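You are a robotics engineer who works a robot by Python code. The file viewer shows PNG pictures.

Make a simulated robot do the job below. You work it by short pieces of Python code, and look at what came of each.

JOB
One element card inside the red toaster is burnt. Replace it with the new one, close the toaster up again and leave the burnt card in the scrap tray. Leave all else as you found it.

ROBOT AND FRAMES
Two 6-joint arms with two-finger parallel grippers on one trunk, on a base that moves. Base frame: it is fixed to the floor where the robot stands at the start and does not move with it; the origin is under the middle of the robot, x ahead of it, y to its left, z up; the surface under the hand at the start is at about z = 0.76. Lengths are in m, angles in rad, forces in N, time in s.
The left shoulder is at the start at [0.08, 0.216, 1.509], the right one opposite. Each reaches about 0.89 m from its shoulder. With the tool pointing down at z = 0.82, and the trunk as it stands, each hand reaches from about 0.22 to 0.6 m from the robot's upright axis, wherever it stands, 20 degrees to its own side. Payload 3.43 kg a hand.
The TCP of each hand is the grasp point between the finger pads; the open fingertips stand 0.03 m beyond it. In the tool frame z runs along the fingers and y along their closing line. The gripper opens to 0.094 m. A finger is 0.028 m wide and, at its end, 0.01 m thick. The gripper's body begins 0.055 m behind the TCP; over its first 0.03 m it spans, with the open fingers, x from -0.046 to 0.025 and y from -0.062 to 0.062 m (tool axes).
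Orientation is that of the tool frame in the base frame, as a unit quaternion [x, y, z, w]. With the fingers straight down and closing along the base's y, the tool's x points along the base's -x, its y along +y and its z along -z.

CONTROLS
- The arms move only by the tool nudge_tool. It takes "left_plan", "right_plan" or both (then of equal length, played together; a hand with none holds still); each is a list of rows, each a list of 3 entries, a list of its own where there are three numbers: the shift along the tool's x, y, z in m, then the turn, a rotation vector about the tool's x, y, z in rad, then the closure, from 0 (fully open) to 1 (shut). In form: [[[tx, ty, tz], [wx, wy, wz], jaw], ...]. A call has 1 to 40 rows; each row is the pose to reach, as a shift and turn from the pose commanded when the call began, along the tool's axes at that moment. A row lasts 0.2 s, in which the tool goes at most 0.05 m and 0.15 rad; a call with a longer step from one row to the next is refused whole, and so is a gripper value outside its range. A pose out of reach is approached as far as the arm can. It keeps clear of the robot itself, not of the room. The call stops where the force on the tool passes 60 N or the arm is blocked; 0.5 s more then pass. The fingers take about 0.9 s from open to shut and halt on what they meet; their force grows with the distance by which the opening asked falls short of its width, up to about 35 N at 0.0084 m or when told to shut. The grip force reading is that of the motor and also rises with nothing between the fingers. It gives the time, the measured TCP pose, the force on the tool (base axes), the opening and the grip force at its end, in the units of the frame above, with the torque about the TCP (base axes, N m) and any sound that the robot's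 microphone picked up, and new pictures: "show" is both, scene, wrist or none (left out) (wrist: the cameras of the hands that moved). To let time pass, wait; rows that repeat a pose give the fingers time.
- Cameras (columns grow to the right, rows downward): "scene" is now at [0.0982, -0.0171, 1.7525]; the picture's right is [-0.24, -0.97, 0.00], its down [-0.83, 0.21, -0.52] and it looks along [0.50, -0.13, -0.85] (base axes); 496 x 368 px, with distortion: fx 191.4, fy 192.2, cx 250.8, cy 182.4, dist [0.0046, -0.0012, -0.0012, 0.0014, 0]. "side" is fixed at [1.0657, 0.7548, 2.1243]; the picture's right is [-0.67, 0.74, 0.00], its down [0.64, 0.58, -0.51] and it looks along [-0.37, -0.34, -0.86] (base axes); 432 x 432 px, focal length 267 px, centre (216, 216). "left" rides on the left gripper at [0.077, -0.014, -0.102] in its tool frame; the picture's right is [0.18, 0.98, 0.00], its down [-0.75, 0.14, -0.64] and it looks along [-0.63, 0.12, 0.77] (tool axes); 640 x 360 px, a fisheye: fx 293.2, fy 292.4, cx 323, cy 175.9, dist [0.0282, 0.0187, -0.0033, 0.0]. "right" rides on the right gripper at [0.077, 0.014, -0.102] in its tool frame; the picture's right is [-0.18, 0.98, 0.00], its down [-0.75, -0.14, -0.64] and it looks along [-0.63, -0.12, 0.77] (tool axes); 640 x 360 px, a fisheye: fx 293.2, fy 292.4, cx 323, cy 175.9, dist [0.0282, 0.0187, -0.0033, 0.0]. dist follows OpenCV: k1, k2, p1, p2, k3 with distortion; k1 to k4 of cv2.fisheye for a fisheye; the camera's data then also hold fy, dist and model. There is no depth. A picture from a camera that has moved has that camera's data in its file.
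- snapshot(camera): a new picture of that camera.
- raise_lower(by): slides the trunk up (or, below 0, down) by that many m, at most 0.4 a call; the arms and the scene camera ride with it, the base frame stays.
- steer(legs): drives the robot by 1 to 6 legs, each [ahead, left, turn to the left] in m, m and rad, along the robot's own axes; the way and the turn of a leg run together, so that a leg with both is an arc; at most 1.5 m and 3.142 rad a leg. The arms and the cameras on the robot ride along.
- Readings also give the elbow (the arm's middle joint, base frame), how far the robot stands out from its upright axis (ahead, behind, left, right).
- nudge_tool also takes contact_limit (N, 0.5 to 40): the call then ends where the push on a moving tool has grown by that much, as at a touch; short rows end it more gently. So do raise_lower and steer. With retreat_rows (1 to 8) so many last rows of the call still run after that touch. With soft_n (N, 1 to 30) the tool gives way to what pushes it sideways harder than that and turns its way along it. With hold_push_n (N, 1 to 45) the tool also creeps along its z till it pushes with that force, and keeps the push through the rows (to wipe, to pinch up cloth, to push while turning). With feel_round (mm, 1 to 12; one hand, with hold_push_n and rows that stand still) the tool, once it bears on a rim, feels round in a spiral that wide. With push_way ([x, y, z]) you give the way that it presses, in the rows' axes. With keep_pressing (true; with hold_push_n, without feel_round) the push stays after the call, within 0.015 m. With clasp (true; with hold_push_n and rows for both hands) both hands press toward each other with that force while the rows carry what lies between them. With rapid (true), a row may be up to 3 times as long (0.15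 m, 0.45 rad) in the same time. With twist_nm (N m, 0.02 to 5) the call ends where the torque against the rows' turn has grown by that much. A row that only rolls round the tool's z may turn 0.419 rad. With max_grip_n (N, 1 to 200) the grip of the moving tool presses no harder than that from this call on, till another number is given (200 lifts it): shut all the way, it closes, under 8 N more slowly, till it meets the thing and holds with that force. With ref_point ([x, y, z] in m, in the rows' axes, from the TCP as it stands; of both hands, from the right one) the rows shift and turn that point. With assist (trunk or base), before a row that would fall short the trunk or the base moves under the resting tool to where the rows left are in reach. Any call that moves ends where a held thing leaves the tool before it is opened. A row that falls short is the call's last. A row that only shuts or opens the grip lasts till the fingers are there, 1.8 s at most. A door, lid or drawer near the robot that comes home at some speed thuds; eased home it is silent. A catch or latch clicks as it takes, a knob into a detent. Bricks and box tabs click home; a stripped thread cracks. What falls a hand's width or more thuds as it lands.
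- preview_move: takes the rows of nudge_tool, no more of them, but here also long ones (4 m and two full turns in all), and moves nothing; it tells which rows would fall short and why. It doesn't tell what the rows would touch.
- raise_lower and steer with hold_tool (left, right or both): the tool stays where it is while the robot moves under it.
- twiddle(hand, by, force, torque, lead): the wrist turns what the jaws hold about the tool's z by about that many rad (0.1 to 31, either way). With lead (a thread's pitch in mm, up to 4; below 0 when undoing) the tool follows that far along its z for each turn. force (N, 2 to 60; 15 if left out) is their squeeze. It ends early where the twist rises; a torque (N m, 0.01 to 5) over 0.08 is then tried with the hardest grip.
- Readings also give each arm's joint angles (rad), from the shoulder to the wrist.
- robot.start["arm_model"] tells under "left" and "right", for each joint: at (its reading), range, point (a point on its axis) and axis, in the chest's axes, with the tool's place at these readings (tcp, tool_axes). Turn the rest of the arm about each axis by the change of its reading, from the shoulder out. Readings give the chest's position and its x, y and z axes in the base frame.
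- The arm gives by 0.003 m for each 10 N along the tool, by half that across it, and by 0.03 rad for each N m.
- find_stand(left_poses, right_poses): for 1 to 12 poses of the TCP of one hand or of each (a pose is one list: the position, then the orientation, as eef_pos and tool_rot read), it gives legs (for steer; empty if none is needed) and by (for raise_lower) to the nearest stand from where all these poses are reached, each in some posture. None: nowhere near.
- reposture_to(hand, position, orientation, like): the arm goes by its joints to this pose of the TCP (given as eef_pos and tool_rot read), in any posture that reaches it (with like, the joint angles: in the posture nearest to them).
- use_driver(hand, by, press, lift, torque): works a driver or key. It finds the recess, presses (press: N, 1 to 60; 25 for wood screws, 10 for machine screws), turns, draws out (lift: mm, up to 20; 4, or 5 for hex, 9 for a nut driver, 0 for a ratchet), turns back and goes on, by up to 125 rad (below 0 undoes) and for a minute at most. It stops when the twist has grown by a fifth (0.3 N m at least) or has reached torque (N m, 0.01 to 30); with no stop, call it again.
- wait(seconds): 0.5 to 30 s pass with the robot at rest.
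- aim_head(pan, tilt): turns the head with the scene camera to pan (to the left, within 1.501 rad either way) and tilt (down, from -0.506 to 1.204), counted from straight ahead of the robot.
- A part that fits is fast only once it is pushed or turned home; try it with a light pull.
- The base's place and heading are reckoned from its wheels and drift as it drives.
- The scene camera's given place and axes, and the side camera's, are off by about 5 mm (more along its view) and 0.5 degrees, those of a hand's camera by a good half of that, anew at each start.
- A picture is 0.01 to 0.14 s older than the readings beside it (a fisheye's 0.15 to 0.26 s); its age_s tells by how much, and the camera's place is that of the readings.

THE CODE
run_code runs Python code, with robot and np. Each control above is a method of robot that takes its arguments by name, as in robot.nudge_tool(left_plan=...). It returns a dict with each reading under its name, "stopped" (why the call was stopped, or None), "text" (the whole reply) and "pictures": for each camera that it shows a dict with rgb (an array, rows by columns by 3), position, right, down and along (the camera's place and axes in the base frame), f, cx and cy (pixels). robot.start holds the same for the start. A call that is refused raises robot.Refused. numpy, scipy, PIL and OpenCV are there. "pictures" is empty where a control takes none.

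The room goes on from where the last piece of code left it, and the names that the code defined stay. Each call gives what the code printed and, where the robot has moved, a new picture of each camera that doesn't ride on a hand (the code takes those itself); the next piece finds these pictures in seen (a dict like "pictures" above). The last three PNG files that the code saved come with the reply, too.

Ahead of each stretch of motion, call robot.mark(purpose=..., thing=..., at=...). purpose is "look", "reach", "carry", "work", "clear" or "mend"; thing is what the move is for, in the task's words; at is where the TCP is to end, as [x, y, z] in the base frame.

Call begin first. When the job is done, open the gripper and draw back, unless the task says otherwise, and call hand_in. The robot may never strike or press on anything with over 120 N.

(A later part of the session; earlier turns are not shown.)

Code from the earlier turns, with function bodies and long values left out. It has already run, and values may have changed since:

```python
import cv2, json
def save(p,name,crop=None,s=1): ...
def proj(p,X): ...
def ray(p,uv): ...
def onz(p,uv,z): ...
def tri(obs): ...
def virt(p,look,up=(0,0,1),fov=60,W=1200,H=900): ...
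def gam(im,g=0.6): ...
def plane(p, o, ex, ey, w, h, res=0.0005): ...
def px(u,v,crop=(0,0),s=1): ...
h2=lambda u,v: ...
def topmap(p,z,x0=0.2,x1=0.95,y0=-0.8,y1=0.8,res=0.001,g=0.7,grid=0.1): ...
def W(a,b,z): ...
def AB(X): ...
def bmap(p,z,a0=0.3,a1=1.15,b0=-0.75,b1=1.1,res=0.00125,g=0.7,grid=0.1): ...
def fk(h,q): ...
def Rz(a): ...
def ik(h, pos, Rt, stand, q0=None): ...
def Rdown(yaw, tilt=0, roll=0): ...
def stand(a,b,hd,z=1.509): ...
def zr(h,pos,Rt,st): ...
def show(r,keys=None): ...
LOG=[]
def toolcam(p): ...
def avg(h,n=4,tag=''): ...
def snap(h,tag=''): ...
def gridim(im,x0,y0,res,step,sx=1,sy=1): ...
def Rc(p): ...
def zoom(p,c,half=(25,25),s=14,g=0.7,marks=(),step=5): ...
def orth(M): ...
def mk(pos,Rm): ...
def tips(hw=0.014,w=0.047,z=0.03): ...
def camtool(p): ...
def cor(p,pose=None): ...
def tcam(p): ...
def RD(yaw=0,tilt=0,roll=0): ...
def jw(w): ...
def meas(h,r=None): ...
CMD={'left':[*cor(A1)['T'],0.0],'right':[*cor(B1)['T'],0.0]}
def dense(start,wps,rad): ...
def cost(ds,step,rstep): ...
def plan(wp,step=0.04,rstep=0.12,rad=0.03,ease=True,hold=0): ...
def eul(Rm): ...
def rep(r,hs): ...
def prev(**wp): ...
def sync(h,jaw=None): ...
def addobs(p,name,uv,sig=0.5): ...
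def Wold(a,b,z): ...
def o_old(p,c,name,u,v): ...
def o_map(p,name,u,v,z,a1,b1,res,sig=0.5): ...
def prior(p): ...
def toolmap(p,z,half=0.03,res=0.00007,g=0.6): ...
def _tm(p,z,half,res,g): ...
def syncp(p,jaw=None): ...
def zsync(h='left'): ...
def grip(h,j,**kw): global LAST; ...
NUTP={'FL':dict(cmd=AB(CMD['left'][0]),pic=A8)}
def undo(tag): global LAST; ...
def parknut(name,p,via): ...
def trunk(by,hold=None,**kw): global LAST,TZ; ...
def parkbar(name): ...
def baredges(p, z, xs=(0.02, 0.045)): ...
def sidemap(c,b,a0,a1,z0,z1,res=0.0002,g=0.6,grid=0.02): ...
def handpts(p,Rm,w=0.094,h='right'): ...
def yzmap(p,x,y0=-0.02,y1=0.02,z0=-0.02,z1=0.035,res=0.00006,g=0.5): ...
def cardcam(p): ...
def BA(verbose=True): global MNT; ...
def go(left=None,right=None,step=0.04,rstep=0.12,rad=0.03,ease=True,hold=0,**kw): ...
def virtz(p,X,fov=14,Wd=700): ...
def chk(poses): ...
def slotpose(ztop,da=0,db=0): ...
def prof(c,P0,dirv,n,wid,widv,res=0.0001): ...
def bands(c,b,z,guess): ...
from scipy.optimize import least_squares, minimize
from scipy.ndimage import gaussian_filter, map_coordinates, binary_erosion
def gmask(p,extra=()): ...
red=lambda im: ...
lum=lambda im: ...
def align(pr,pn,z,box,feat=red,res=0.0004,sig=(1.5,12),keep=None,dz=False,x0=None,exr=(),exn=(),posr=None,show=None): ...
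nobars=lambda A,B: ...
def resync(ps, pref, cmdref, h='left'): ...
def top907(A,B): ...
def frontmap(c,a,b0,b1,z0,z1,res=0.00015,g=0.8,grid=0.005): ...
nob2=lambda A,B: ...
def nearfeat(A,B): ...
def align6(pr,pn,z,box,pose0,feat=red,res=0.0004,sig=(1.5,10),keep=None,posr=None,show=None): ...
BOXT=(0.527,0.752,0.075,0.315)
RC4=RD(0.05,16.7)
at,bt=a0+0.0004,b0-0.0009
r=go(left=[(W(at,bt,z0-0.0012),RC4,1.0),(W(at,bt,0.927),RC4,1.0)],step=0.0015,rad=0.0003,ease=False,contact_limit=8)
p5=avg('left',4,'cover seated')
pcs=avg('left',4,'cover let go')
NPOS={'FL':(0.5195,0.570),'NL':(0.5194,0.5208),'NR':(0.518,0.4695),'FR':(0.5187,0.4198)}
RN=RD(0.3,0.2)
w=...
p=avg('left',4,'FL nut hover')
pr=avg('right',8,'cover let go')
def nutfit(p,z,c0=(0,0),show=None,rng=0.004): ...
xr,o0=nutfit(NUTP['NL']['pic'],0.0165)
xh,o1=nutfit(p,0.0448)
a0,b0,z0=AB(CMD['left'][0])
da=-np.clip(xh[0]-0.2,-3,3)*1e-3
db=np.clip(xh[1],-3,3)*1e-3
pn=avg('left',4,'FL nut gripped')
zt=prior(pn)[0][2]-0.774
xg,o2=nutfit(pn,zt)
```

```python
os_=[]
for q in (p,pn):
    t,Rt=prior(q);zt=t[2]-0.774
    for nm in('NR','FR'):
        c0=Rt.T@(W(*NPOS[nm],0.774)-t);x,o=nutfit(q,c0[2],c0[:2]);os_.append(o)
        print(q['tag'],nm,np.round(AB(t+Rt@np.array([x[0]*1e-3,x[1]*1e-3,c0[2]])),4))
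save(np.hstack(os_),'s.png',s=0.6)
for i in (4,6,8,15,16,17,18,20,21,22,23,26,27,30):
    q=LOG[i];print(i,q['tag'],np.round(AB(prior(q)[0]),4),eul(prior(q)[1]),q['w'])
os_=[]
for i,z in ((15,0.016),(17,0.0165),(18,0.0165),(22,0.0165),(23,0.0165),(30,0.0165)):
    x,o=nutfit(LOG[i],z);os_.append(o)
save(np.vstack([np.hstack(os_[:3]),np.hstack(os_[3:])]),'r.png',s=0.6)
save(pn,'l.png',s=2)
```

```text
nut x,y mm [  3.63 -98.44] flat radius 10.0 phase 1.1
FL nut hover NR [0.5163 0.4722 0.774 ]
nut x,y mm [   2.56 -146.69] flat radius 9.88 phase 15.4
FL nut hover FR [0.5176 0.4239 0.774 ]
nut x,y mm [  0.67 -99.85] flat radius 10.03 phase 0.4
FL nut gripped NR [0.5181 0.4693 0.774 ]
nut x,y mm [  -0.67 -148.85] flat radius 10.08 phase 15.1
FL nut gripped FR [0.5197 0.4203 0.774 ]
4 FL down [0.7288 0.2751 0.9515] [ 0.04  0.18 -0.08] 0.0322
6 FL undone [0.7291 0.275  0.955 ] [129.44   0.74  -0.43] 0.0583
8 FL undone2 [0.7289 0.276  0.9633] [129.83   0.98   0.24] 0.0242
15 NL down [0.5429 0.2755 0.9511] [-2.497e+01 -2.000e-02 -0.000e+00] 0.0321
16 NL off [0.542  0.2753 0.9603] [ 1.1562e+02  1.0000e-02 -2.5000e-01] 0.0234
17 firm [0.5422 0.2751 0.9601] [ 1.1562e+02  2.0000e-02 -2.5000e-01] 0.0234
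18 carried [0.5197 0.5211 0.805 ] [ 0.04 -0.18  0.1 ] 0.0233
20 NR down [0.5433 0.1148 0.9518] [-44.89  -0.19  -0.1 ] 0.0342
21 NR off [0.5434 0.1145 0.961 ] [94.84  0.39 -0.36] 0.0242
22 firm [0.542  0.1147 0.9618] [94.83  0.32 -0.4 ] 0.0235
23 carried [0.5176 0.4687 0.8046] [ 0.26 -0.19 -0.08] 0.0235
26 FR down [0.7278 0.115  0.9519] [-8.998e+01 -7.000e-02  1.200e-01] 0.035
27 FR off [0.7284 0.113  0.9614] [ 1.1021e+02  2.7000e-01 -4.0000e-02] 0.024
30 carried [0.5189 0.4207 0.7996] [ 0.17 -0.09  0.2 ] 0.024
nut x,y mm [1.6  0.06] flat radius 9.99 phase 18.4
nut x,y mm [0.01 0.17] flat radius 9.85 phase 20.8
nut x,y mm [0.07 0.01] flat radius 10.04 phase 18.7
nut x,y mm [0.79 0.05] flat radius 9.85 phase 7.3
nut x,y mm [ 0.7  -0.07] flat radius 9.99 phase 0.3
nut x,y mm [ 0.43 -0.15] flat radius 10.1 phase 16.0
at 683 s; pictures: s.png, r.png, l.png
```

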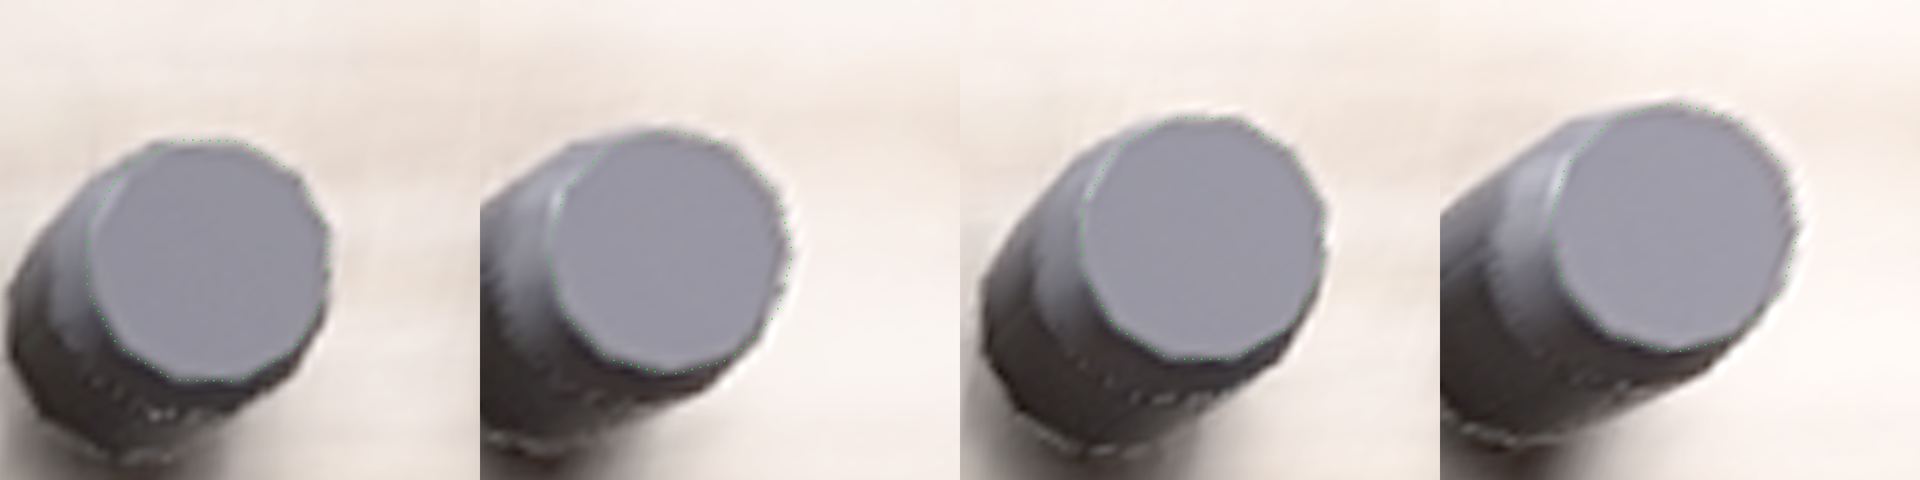

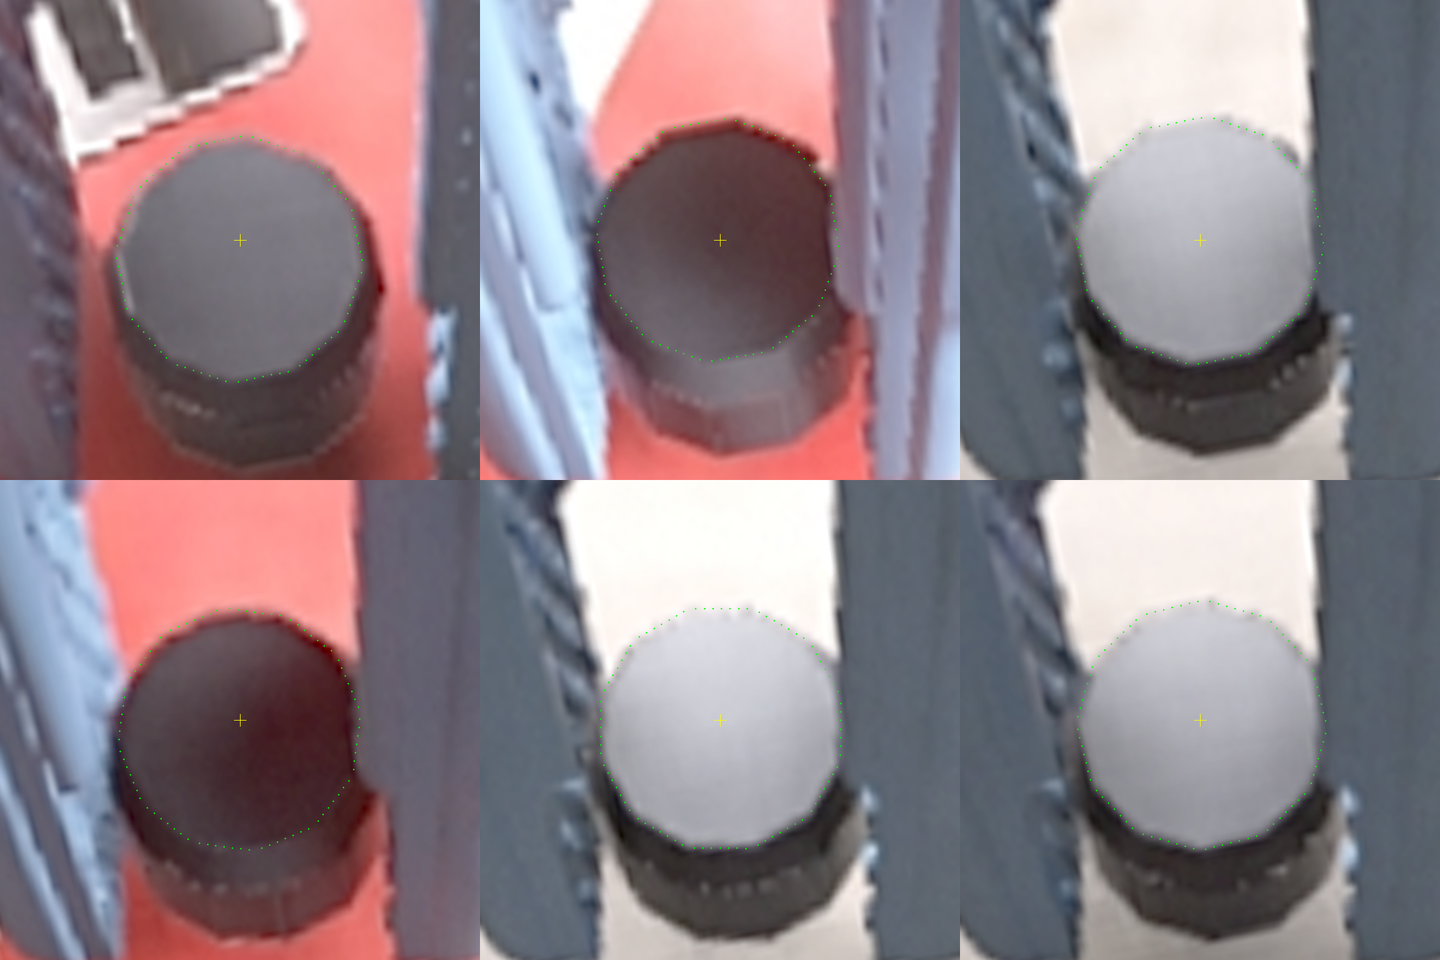

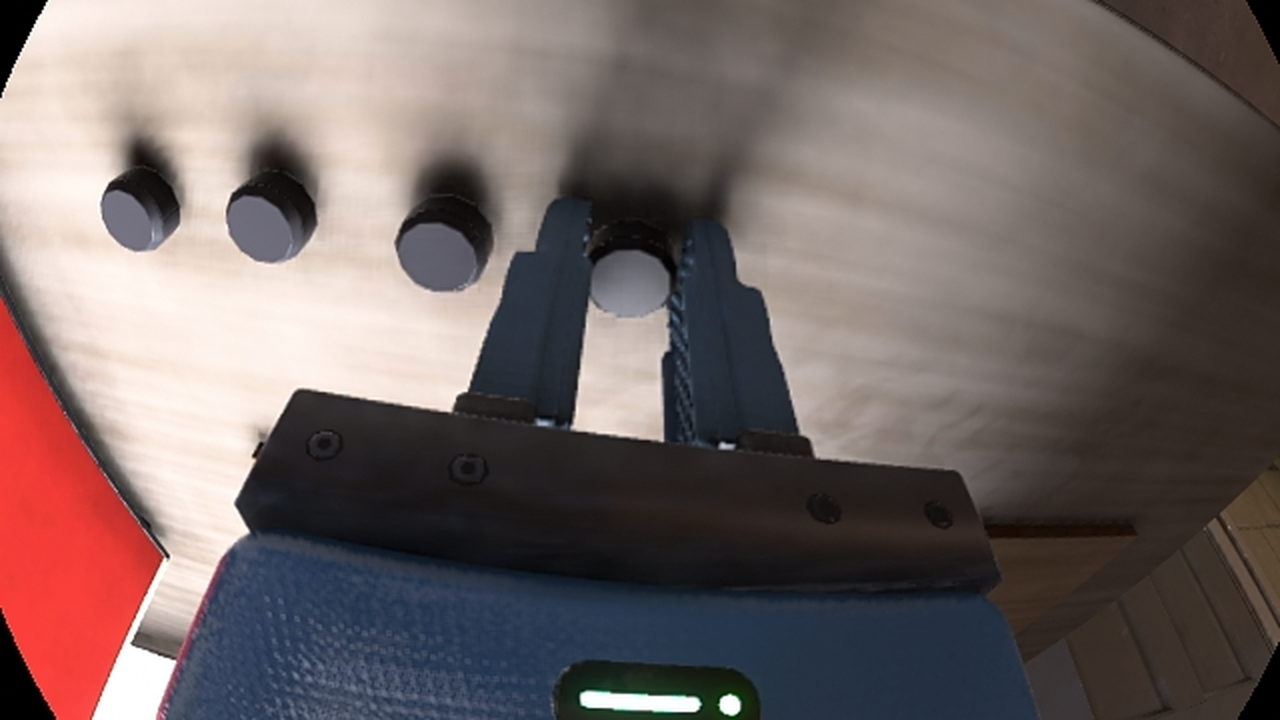

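```python
a0,b0,z0=AB(CMD['left'][0])
grip('left',jw(0.029))
go(left=[(W(a0+0.0014,b0,z0),RN,jw(0.029))],step=0.002,ease=False)
grip('left',1.0)
pn=avg('left',4,'FL nut gripped');zt=prior(pn)[0][2]-0.774;print(zt)
xg,o2=nutfit(pn,0.0187)
STUD={'FL':(0.7283,0.2753),'FR':(0.7281,0.1139),'NL':(0.5429,0.2755),'NR':(0.5424,0.1141)}
save(o2,'s.png')
RS=RD(-20.0,0.1)
a0,b0,z0=AB(CMD['left'][0])
w=[(W(a0,b0,0.90),RN,1.0),(W(0.58,0.46,1.0),RD(-8,0.1),1.0),(W(*STUD['FL'],1.01),RS,1.0),(W(*STUD['FL'],0.998),RS,1.0)]
prev(left=w)
```

```text
t 683.6 stopped None trunk [-0.838, 0.002]
left ab [0.5184 0.569  0.7934] ypr [0.29 0.09 0.14] err mm [ 0.4 -0.5  0.9] F [0.3 0.5 0.4] M [-0.02  0.   -0.02] w 0.0291 g 0.0 q [0.297, -0.099, 0.0, 1.323, 0.0, -1.222, -0.293]
  > left joints allow a turn about the tool's z of: [2.618, -3.316]
t 684.1 stopped None trunk [-0.838, 0.002]
left ab [0.5197 0.5691 0.7933] ypr [0.29 0.2  0.16] err mm [ 0.3 -0.4  0.8] F [-0.8  0.6  0. ] M [0.01 0.   0.  ] w 0.0291 g 0.0 q [0.295, -0.096, 0.0, 1.319, 0.0, -1.22, -0.291]
  > left joints allow a turn about the tool's z of: [2.618, -3.316]
t 684.9 stopped None trunk [-0.838, 0.002]
left ab [0.5199 0.569  0.7929] ypr [0.29 0.09 0.14] err mm [ 0.5 -0.4  0.4] F [ 0.4 -0.   0.2] M [-0.01 -0.02  0.03] w 0.024 g 34.7 q [0.295, -0.096, 0.0, 1.318, 0.0, -1.218, -0.29]
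  > left joints allow a turn about the tool's z of: [2.618, -3.316]
0.019199321536340186
nut x,y mm [ 0.46 -0.04] flat radius 10.01 phase 17.1
15 rows every row is in reach
at 685 s; pictures: scene, side, s.png
```

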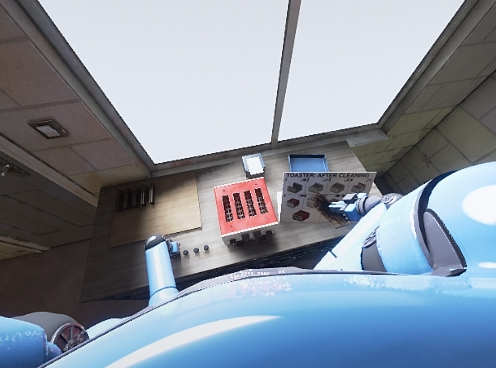

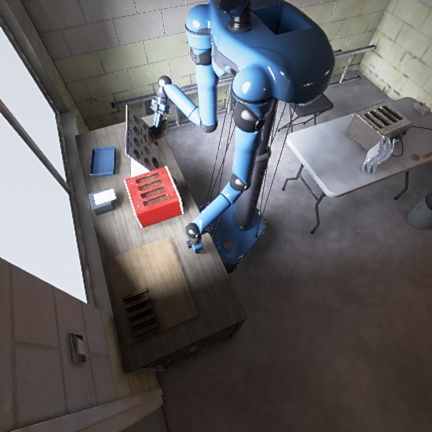

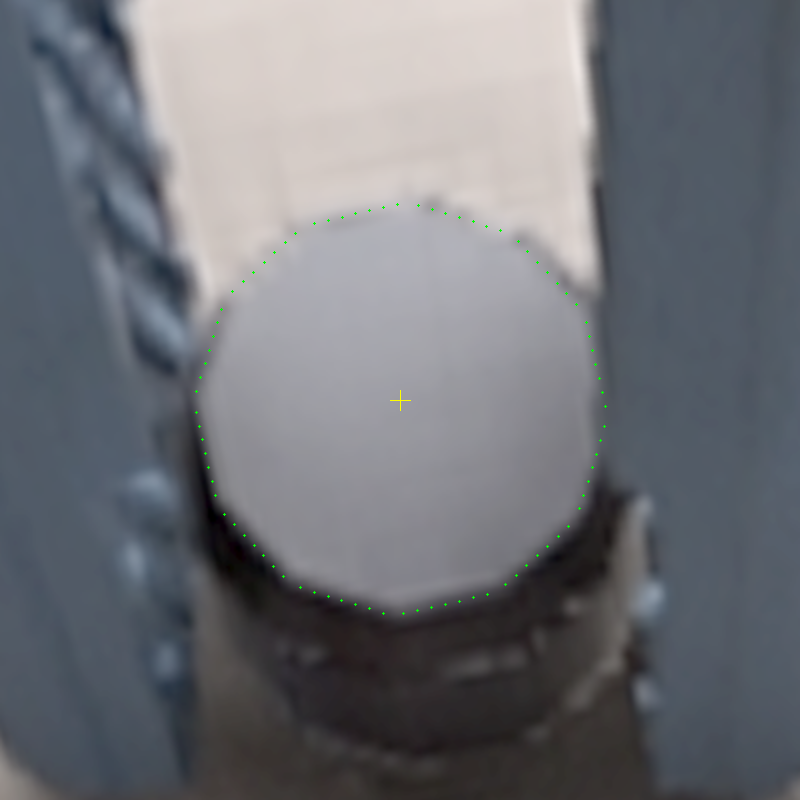

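```python
RS=RD(0.3,0.1)
robot.mark(purpose='carry',thing='thumb nut onto the far left stud',at=W(*STUD['FL'],0.958).tolist())
w=[(W(a0,b0,0.90),RN,1.0),(W(0.58,0.46,1.0),RS,1.0),(W(*STUD['FL'],1.005),RS,1.0),(W(*STUD['FL'],0.999),RS,1.0)]
go(left=w,step=0.04,rad=0.04,hold=2)
ph=avg('left',6,'FL over stud');save(ph,'l.png',s=2)
t,Rt=prior(ph);print(AB(t),eul(Rt))
xg,o2=nutfit(ph,0.0187)
save(np.hstack([toolmap(ph,t[2]-0.927,0.015,0.00004),toolmap(ph,t[2]-0.9185,0.015,0.00004)]),'s.png')
```

```text
t 688.7 stopped None trunk [-0.838, 0.002]
left ab [0.7274 0.2738 0.9986] ypr [0.29 0.09 0.14] err mm [-0.9 -1.5 -0.4] F [ 0.3 -0.7  0.1] M [-0.04 -0.02 -0.03] w 0.024 g 34.8 q [-0.41, 0.506, 0.0, 1.171, -0.002, -1.676, 0.415]
  > left joints allow a turn about the tool's z of: [3.316, -2.443]
[0.72760721 0.27428026 0.99902157] [0.32 0.16 0.12]
nut x,y mm [-0.04 -0.23] flat radius 10.27 phase 16.4
at 689 s; pictures: scene, side, l.png, s.png
```

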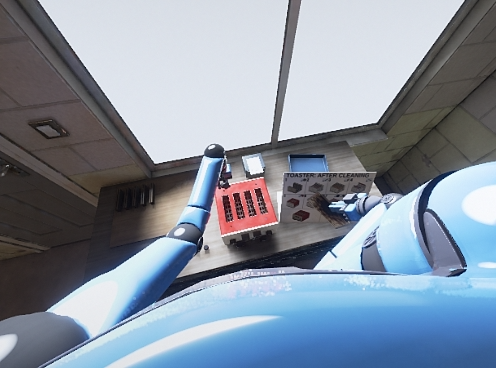

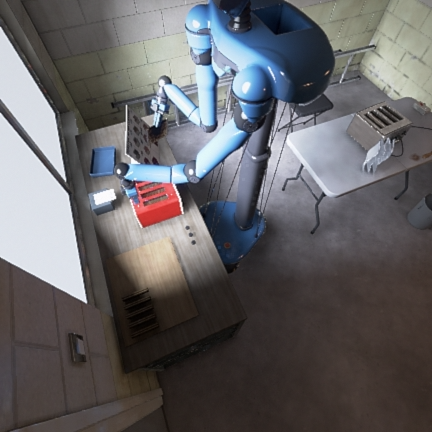

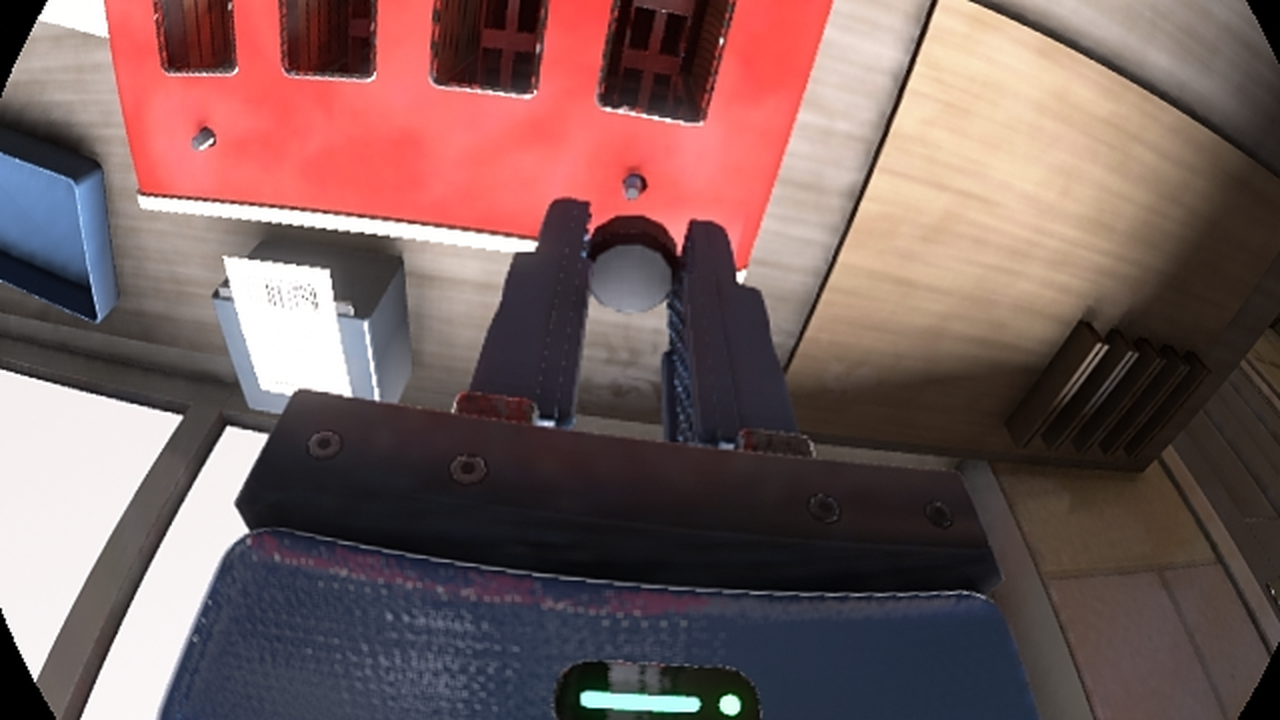

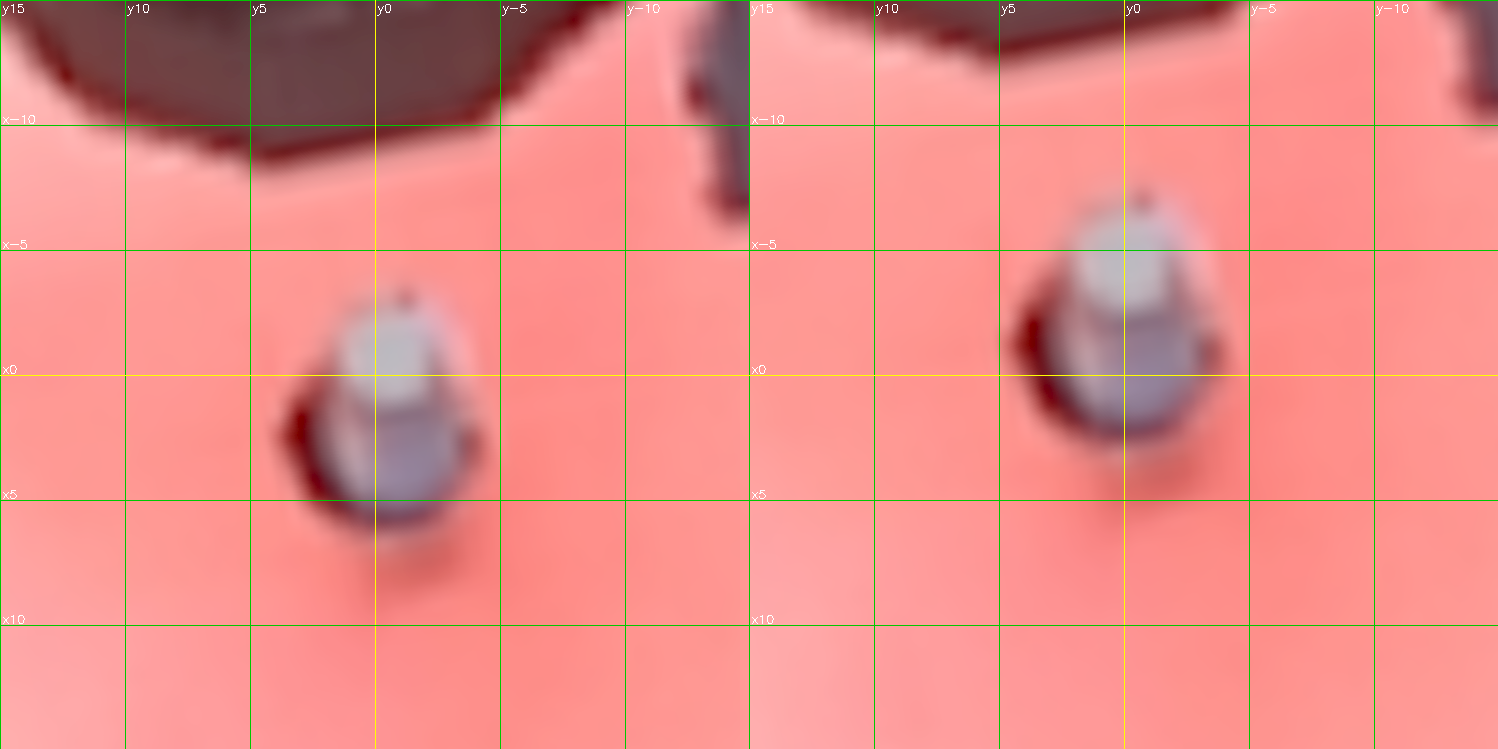

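```python
a0,b0,z0=AB(CMD['left'][0]);at,bt=a0+0.0010,b0-0.0003
go(left=[(W(at,bt,0.985),RS,1.0),(W(at,bt,0.967),RS,1.0)],step=0.015,rad=0.003)
r=go(left=[(W(at,bt,0.950),RS,1.0)],step=0.0015,ease=False,contact_limit=3)
print(zsync())
pd=avg('left',4,'FL on stud');save(pd,'l.png',s=2);x,o=nutfit(pd,0.0187)
pr=avg('right',8,'FL on stud');save(gam(pr['rgb'],0.7),'r.png',crop=(430,120,520,190),s=12)
```

```text
t 689.8 stopped None trunk [-0.838, 0.002]
left ab [0.7276 0.2756 0.9664] ypr [0.29 0.09 0.14] err mm [-1.7  0.6 -0.6] F [-0.2 -0.9  0.2] M [-0.04  0.01 -0.05] w 0.024 g 35.3 q [-0.41, 0.517, 0.0, 1.051, -0.002, -1.567, 0.415]
  > left joints allow a turn about the tool's z of: [3.316, -2.443]
t 691.8 stopped stopped in row 8 (left hand): the force on the tool changed by as much as was asked; the commanded pose now lies on the row's line, as far along as the tool got trunk [-0.837, 0.003]
left ab [0.7286 0.2754 0.958 ] ypr [0.29 0.09 0.14] err mm [-0.7  0.4  8. ] F [-0.8  1.1  1.4] M [0.03 0.08 0.02] w 0.024 g 35.2 q [-0.408, 0.524, 0.0, 1.014, -0.002, -1.538, 0.414]
  > left joints allow a turn about the tool's z of: [3.316, -2.443]
  > stopped in row 8 (left hand): the force on the tool changed by as much as was asked; the commanded pose now lies on the row's line, as far along as the tool got
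0.958308006870709
nut x,y mm [ 0.2 -0.2] flat radius 10.17 phase 15.7
at 692 s; pictures: scene, side, l.png, r.png
```

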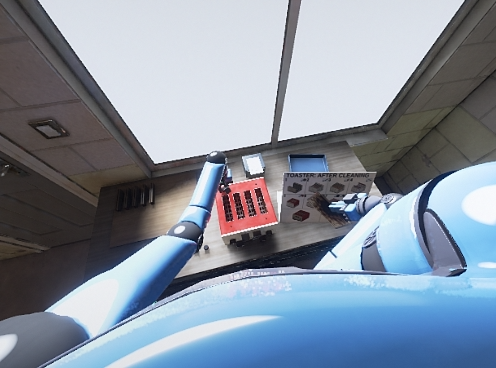

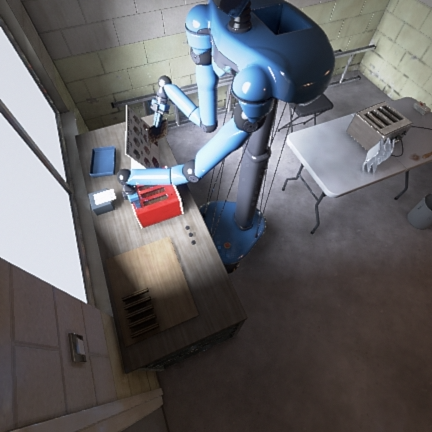

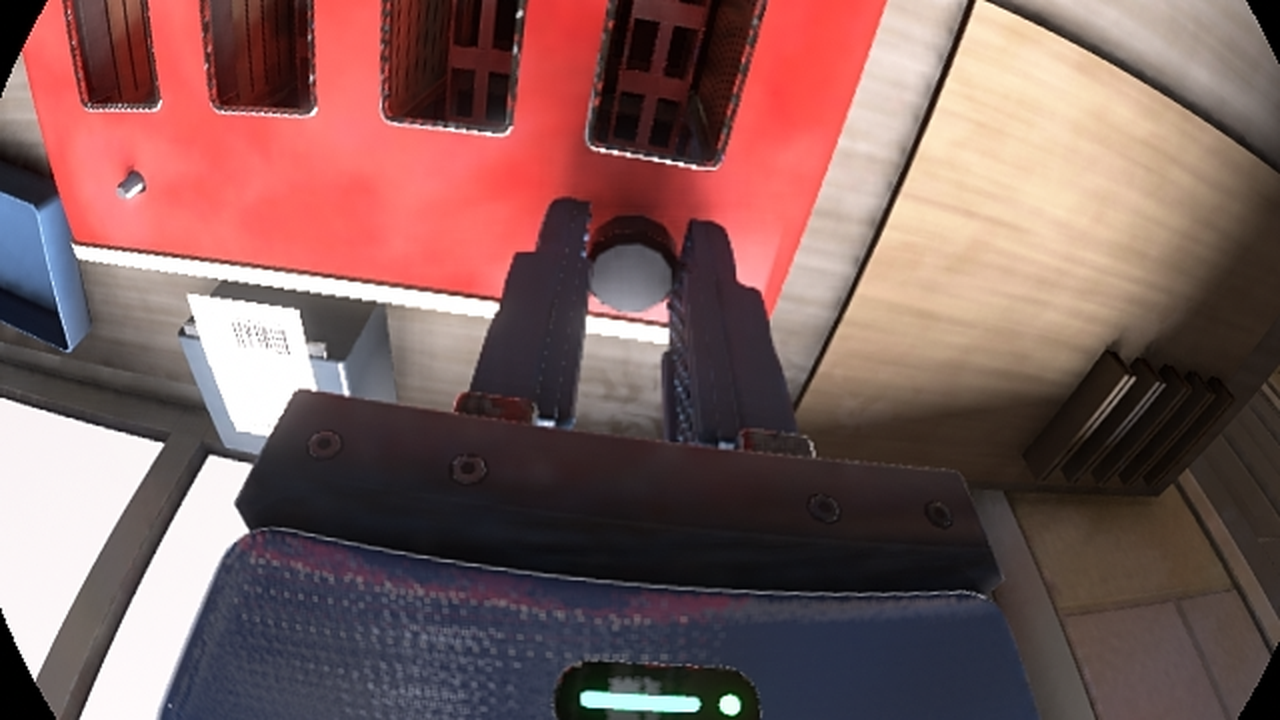

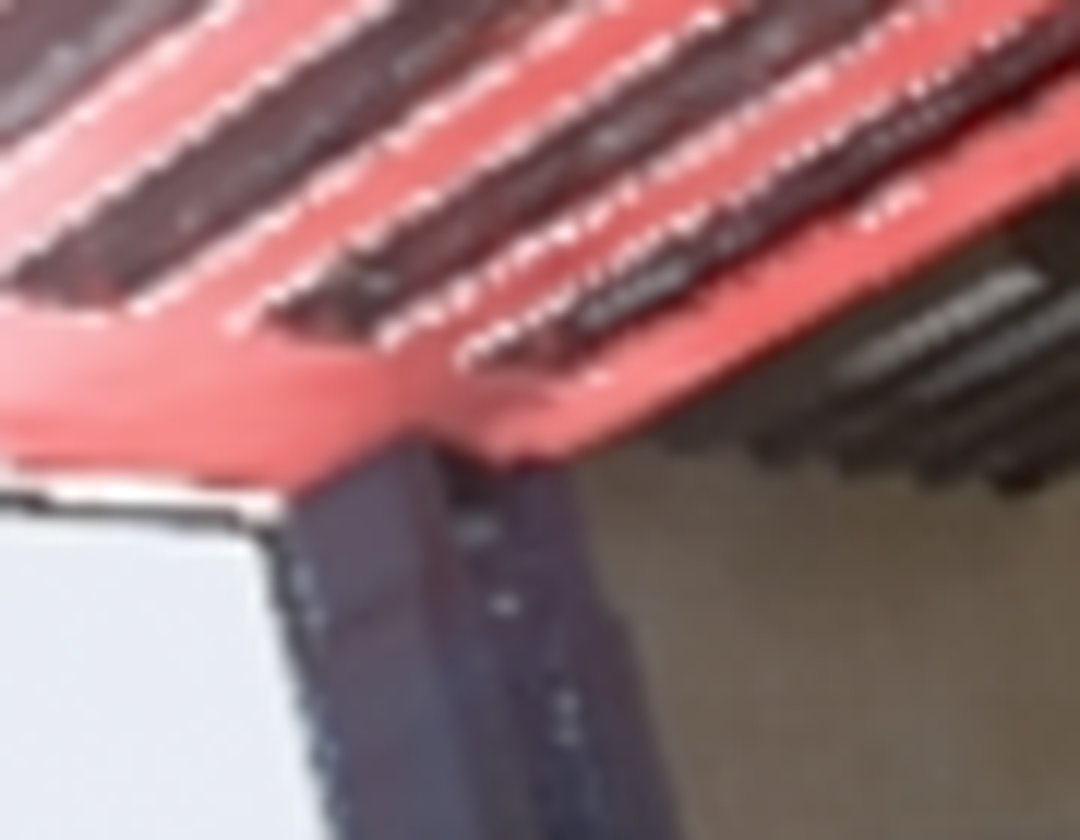

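```python
robot.mark(purpose='work',thing='far left thumb nut, screwed down',at=W(*STUD['FL'],0.9535).tolist())
r=robot.twiddle(hand='left',by=31,force=15,torque=0.4,lead=1.0);LAST=r;rep(r,['left'])
pt=avg('left',4,'FL tw1');save(pt,'l.png',s=2);t,Rt=prior(pt);print(AB(t),eul(Rt))
x,o=nutfit(pt,0.0187);save(o,'s.png')
```

```text
t 750.7 stopped None trunk [-0.837, 0.003]
left ab [0.729  0.2748 0.9549] ypr [-1.7017e+02 -1.0000e-02  9.2000e-01] err mm [-0.3 -0.2 -3.4] F [0.1 0.5 0.3] M [-0.   -0.02 -0.01] w 0.0384 g 0.1 q [-0.403, 0.517, 0.0, 1.016, 0.012, -1.522, -2.567]
  > fingers rolled: 18.675
  > strokes: 7
[0.72935923 0.27536796 0.95474693] [-1.7012e+02 -5.0000e-02  8.9000e-01]
nut x,y mm [-0.74 -0.15] flat radius 10.06 phase 16.1
at 751 s; pictures: scene, side, l.png, s.png
```

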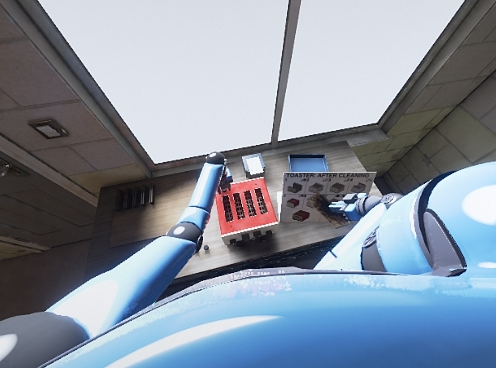

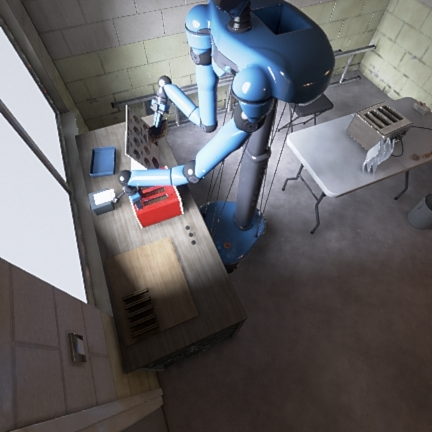

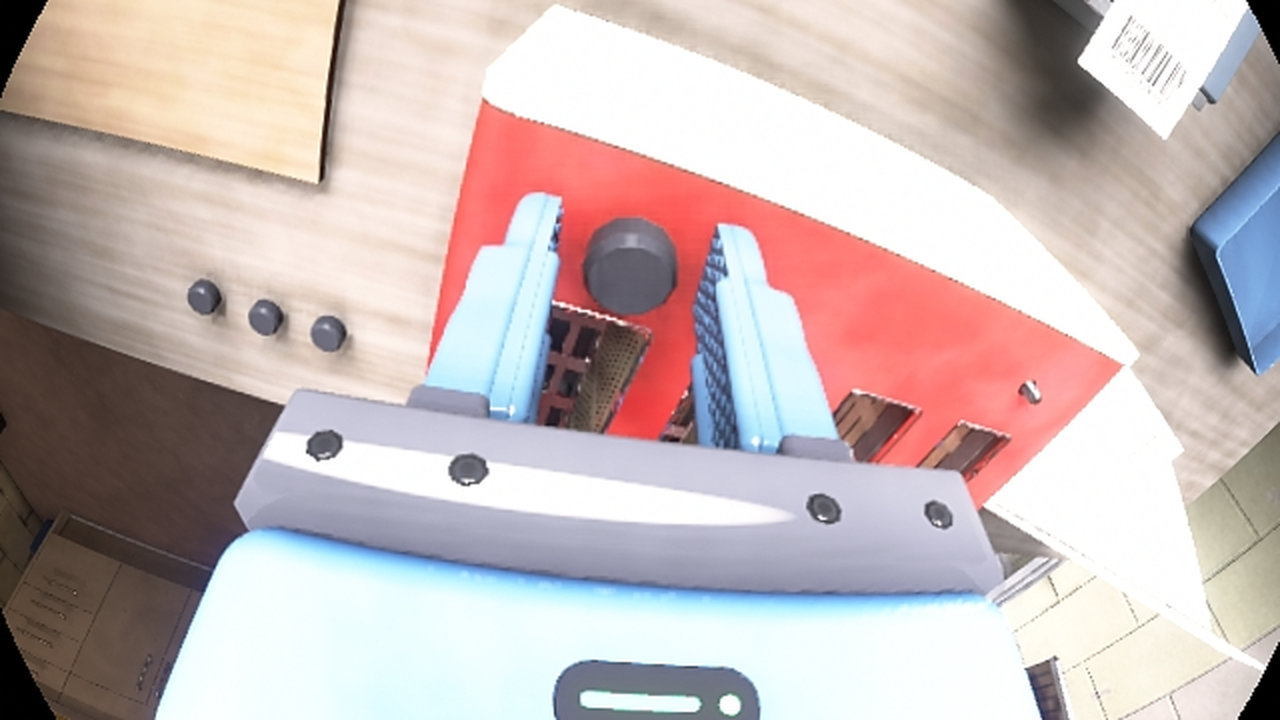

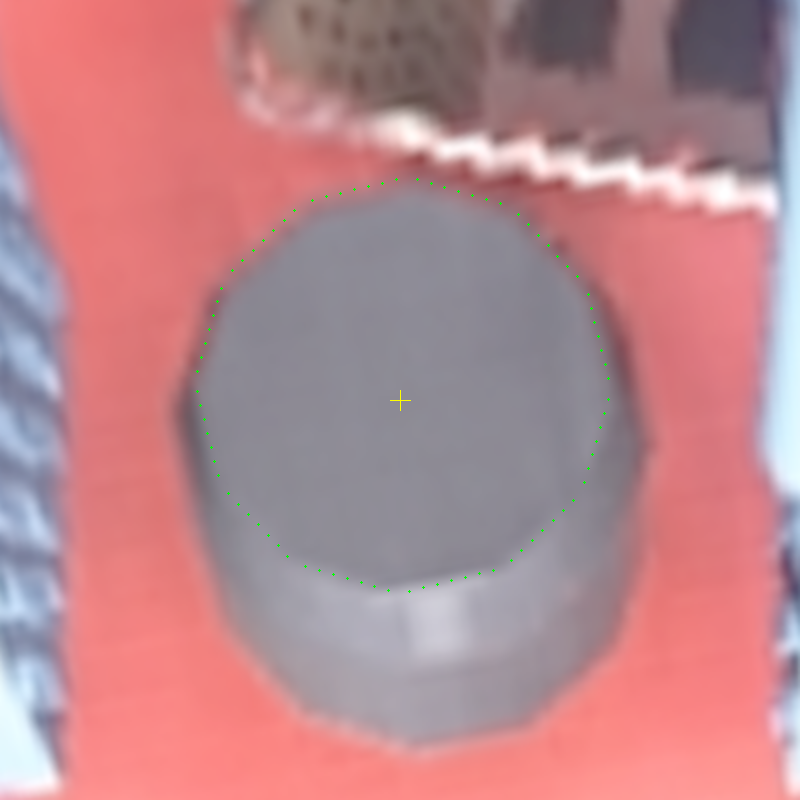

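```python
r=robot.twiddle(hand='left',by=20,force=15,torque=0.4,lead=1.0);LAST=r;rep(r,['left'])
pt=avg('left',4,'FL tw2');save(pt,'l.png',s=2);t,Rt=prior(pt);print(AB(t),eul(Rt))
x,o=nutfit(pt,t[2]-0.935);save(o,'s.png')
pr=avg('right',8,'FL tight');save(gam(pr['rgb'],0.7),'r.png',crop=(430,120,520,190),s=12)
```

```text
t 795.5 stopped the twist at the wrist rose to the torque asked for trunk [-0.837, 0.003]
left ab [0.7275 0.2748 0.9545] ypr [-98.95   1.29   0.22] err mm [-1.8 -0.2 -3.8] F [0.4 0.4 0.1] M [ 0.03 -0.02 -0.02] w 0.0389 g 0.2 q [-0.4, 0.518, 0.0, 1.011, 0.019, -1.52, -1.328]
  > fingers rolled: 8.186
  > strokes: 5
  > stopped: the twist at the wrist rose to the torque asked for
[0.72832741 0.27507312 0.95428439] [-98.92   1.24   0.19]
nut x,y mm [-0.05 -0.45] flat radius 9.98 phase 8.0
at 796 s; pictures: scene, side, l.png, s.png, r.png
```

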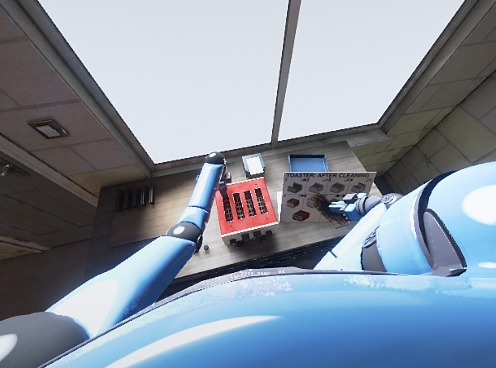

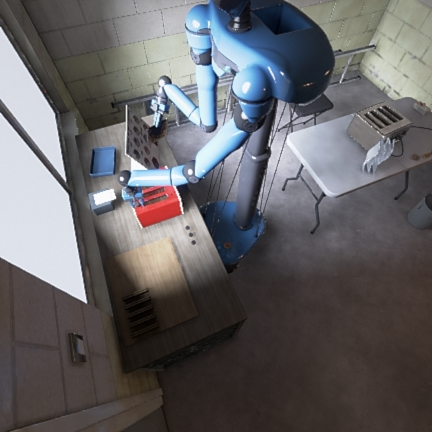

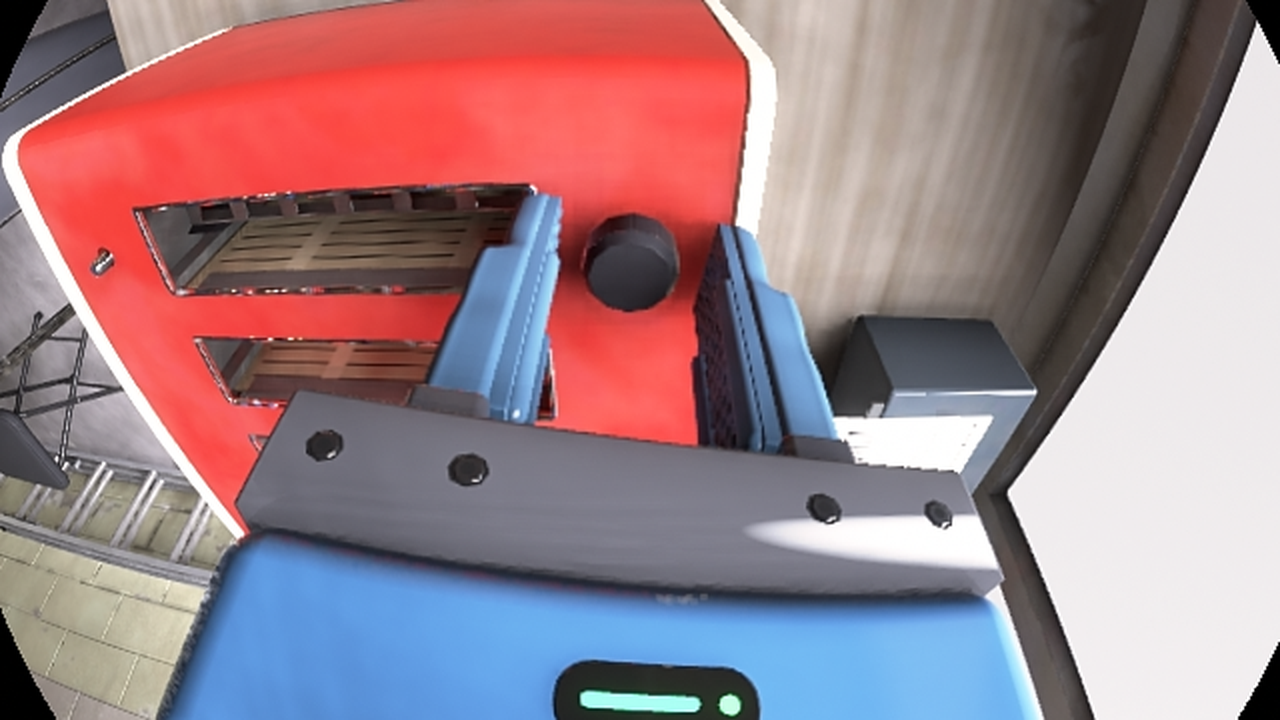

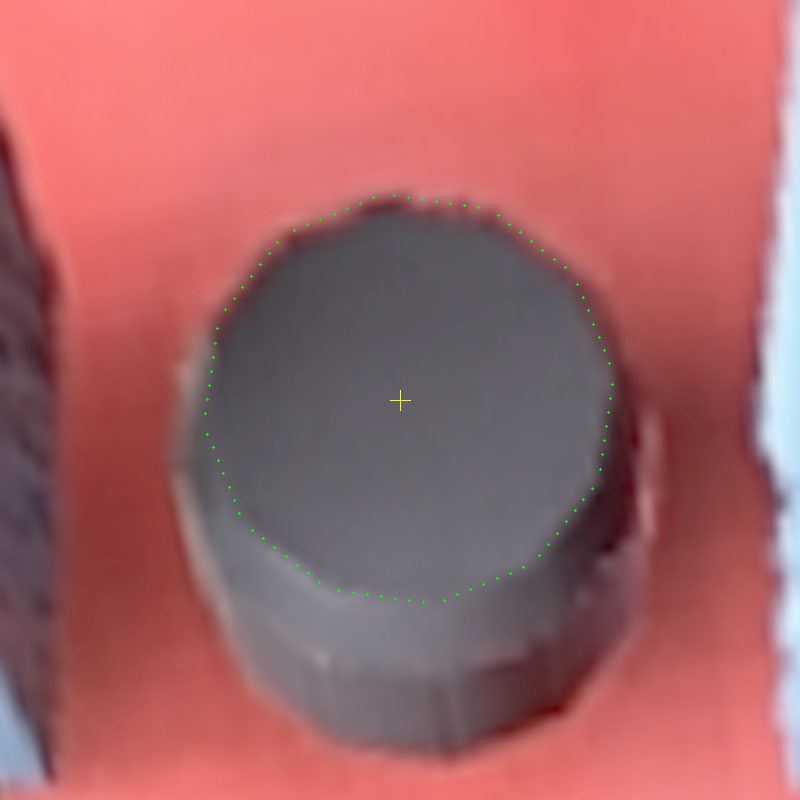

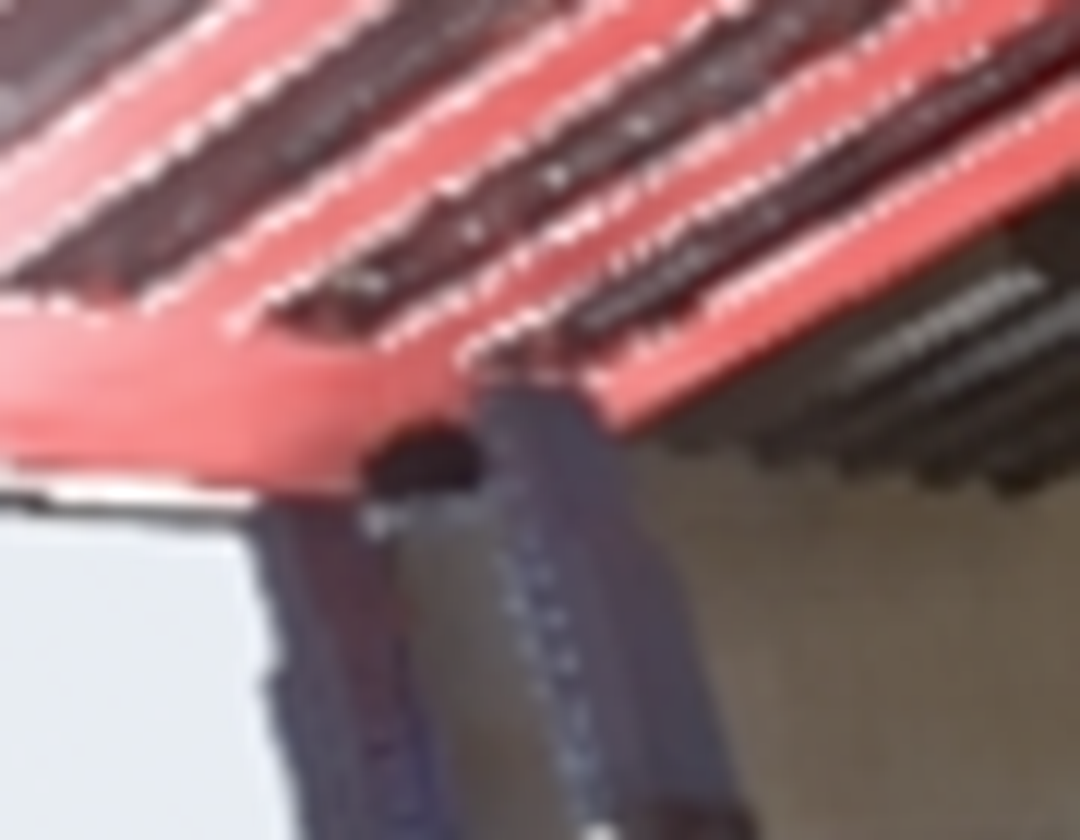

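```python
RN=RD(0.0,0.0)
def tonut(name,pfrom):
    syncp(pfrom,jw(pfrom['w']));a0,b0,z0=AB(CMD['left'][0]);y0=eul(CMD['left'][1])[0]
    if y0>100: y0-=360
    robot.mark(purpose='clear',thing='tightened thumb nut',at=W(a0,b0,0.99).tolist())
    w=[(W(a0,b0,0.992),RD(y0),jw(0.038)),(W(0.5*(a0+0.52)-0.01,0.40,0.995),RD(y0*0.35),jw(0.038)),(W(*NPOS[name],0.90),RN,jw(0.038)),(W(*NPOS[name],0.816),RN,jw(0.038))]
    robot.mark(purpose='reach',thing='next thumb nut on the bench',at=W(*NPOS[name],0.793).tolist())
    go(left=w,step=0.04,rstep=0.14,rad=0.03,hold=2)
    p=avg('left',4,name+' nut hover');t,Rt=prior(p);print(AB(t),eul(Rt))
    zt=0.5*(t[2]+CMD['left'][0][2])-0.774
    x,o=nutfit(p,zt);return p,x,o
def takenut(name,x):
    a0,b0,z0=AB(CMD['left'][0]);tz=AB(prior(LOG[-1])[0])
    Rt=prior(LOG[-1])[1];d=AB(Rt@np.array([(x[0]-0.2)*1e-3,x[1]*1e-3,0.023]))
    go(left=[(W(a0+d[0],b0+d[1],0.809),RN,jw(0.038)),(W(a0+d[0],b0+d[1],0.7926),RN,jw(0.034))],step=0.010,rad=0.002,hold=1)
    p=avg('left',4,name+' nut open');zt=0.5*(prior(p)[0][2]+0.7926)-0.774;x,o=nutfit(p,zt)
    return p,x,o
p,x,o=tonut('NL',pt);save(p,'l.png',s=2)
for nm in('NR','FR'):
    t,Rt=prior(p);c0=Rt.T@(W(*NPOS[nm],0.774)-t);x_,o_=nutfit(p,c0[2],c0[:2]);print(nm,np.round(AB(t+Rt@np.array([x_[0]*1e-3,x_[1]*1e-3,c0[2]])),4))
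save(o,'s.png')
```

```text
t 799.4 stopped None trunk [-0.837, 0.003]
left ab [0.5209 0.522  0.8165] ypr [-0.07  0.02 -0.11] err mm [1.5 1.2 0.5] F [-0.3  0.3  0.3] M [ 0.   -0.01  0.02] w 0.0389 g 0.0 q [0.133, -0.147, 0.0, 1.447, 0.003, -1.299, -0.136]
  > left joints allow a turn about the tool's z of: [2.793, -3.142]
[0.52106221 0.52115609 0.81642756] [-0.1   0.09 -0.15]
nut x,y mm [ 1.12 -1.02] flat radius 10.28 phase 19.1
nut x,y mm [  2.97 -52.2 ] flat radius 10.33 phase 30.0
NR [0.5181 0.4688 0.774 ]
nut x,y mm [   1.49 -101.27] flat radius 10.16 phase 15.8
FR [0.5195 0.4198 0.774 ]
at 799 s; pictures: scene, side, l.png, s.png
```

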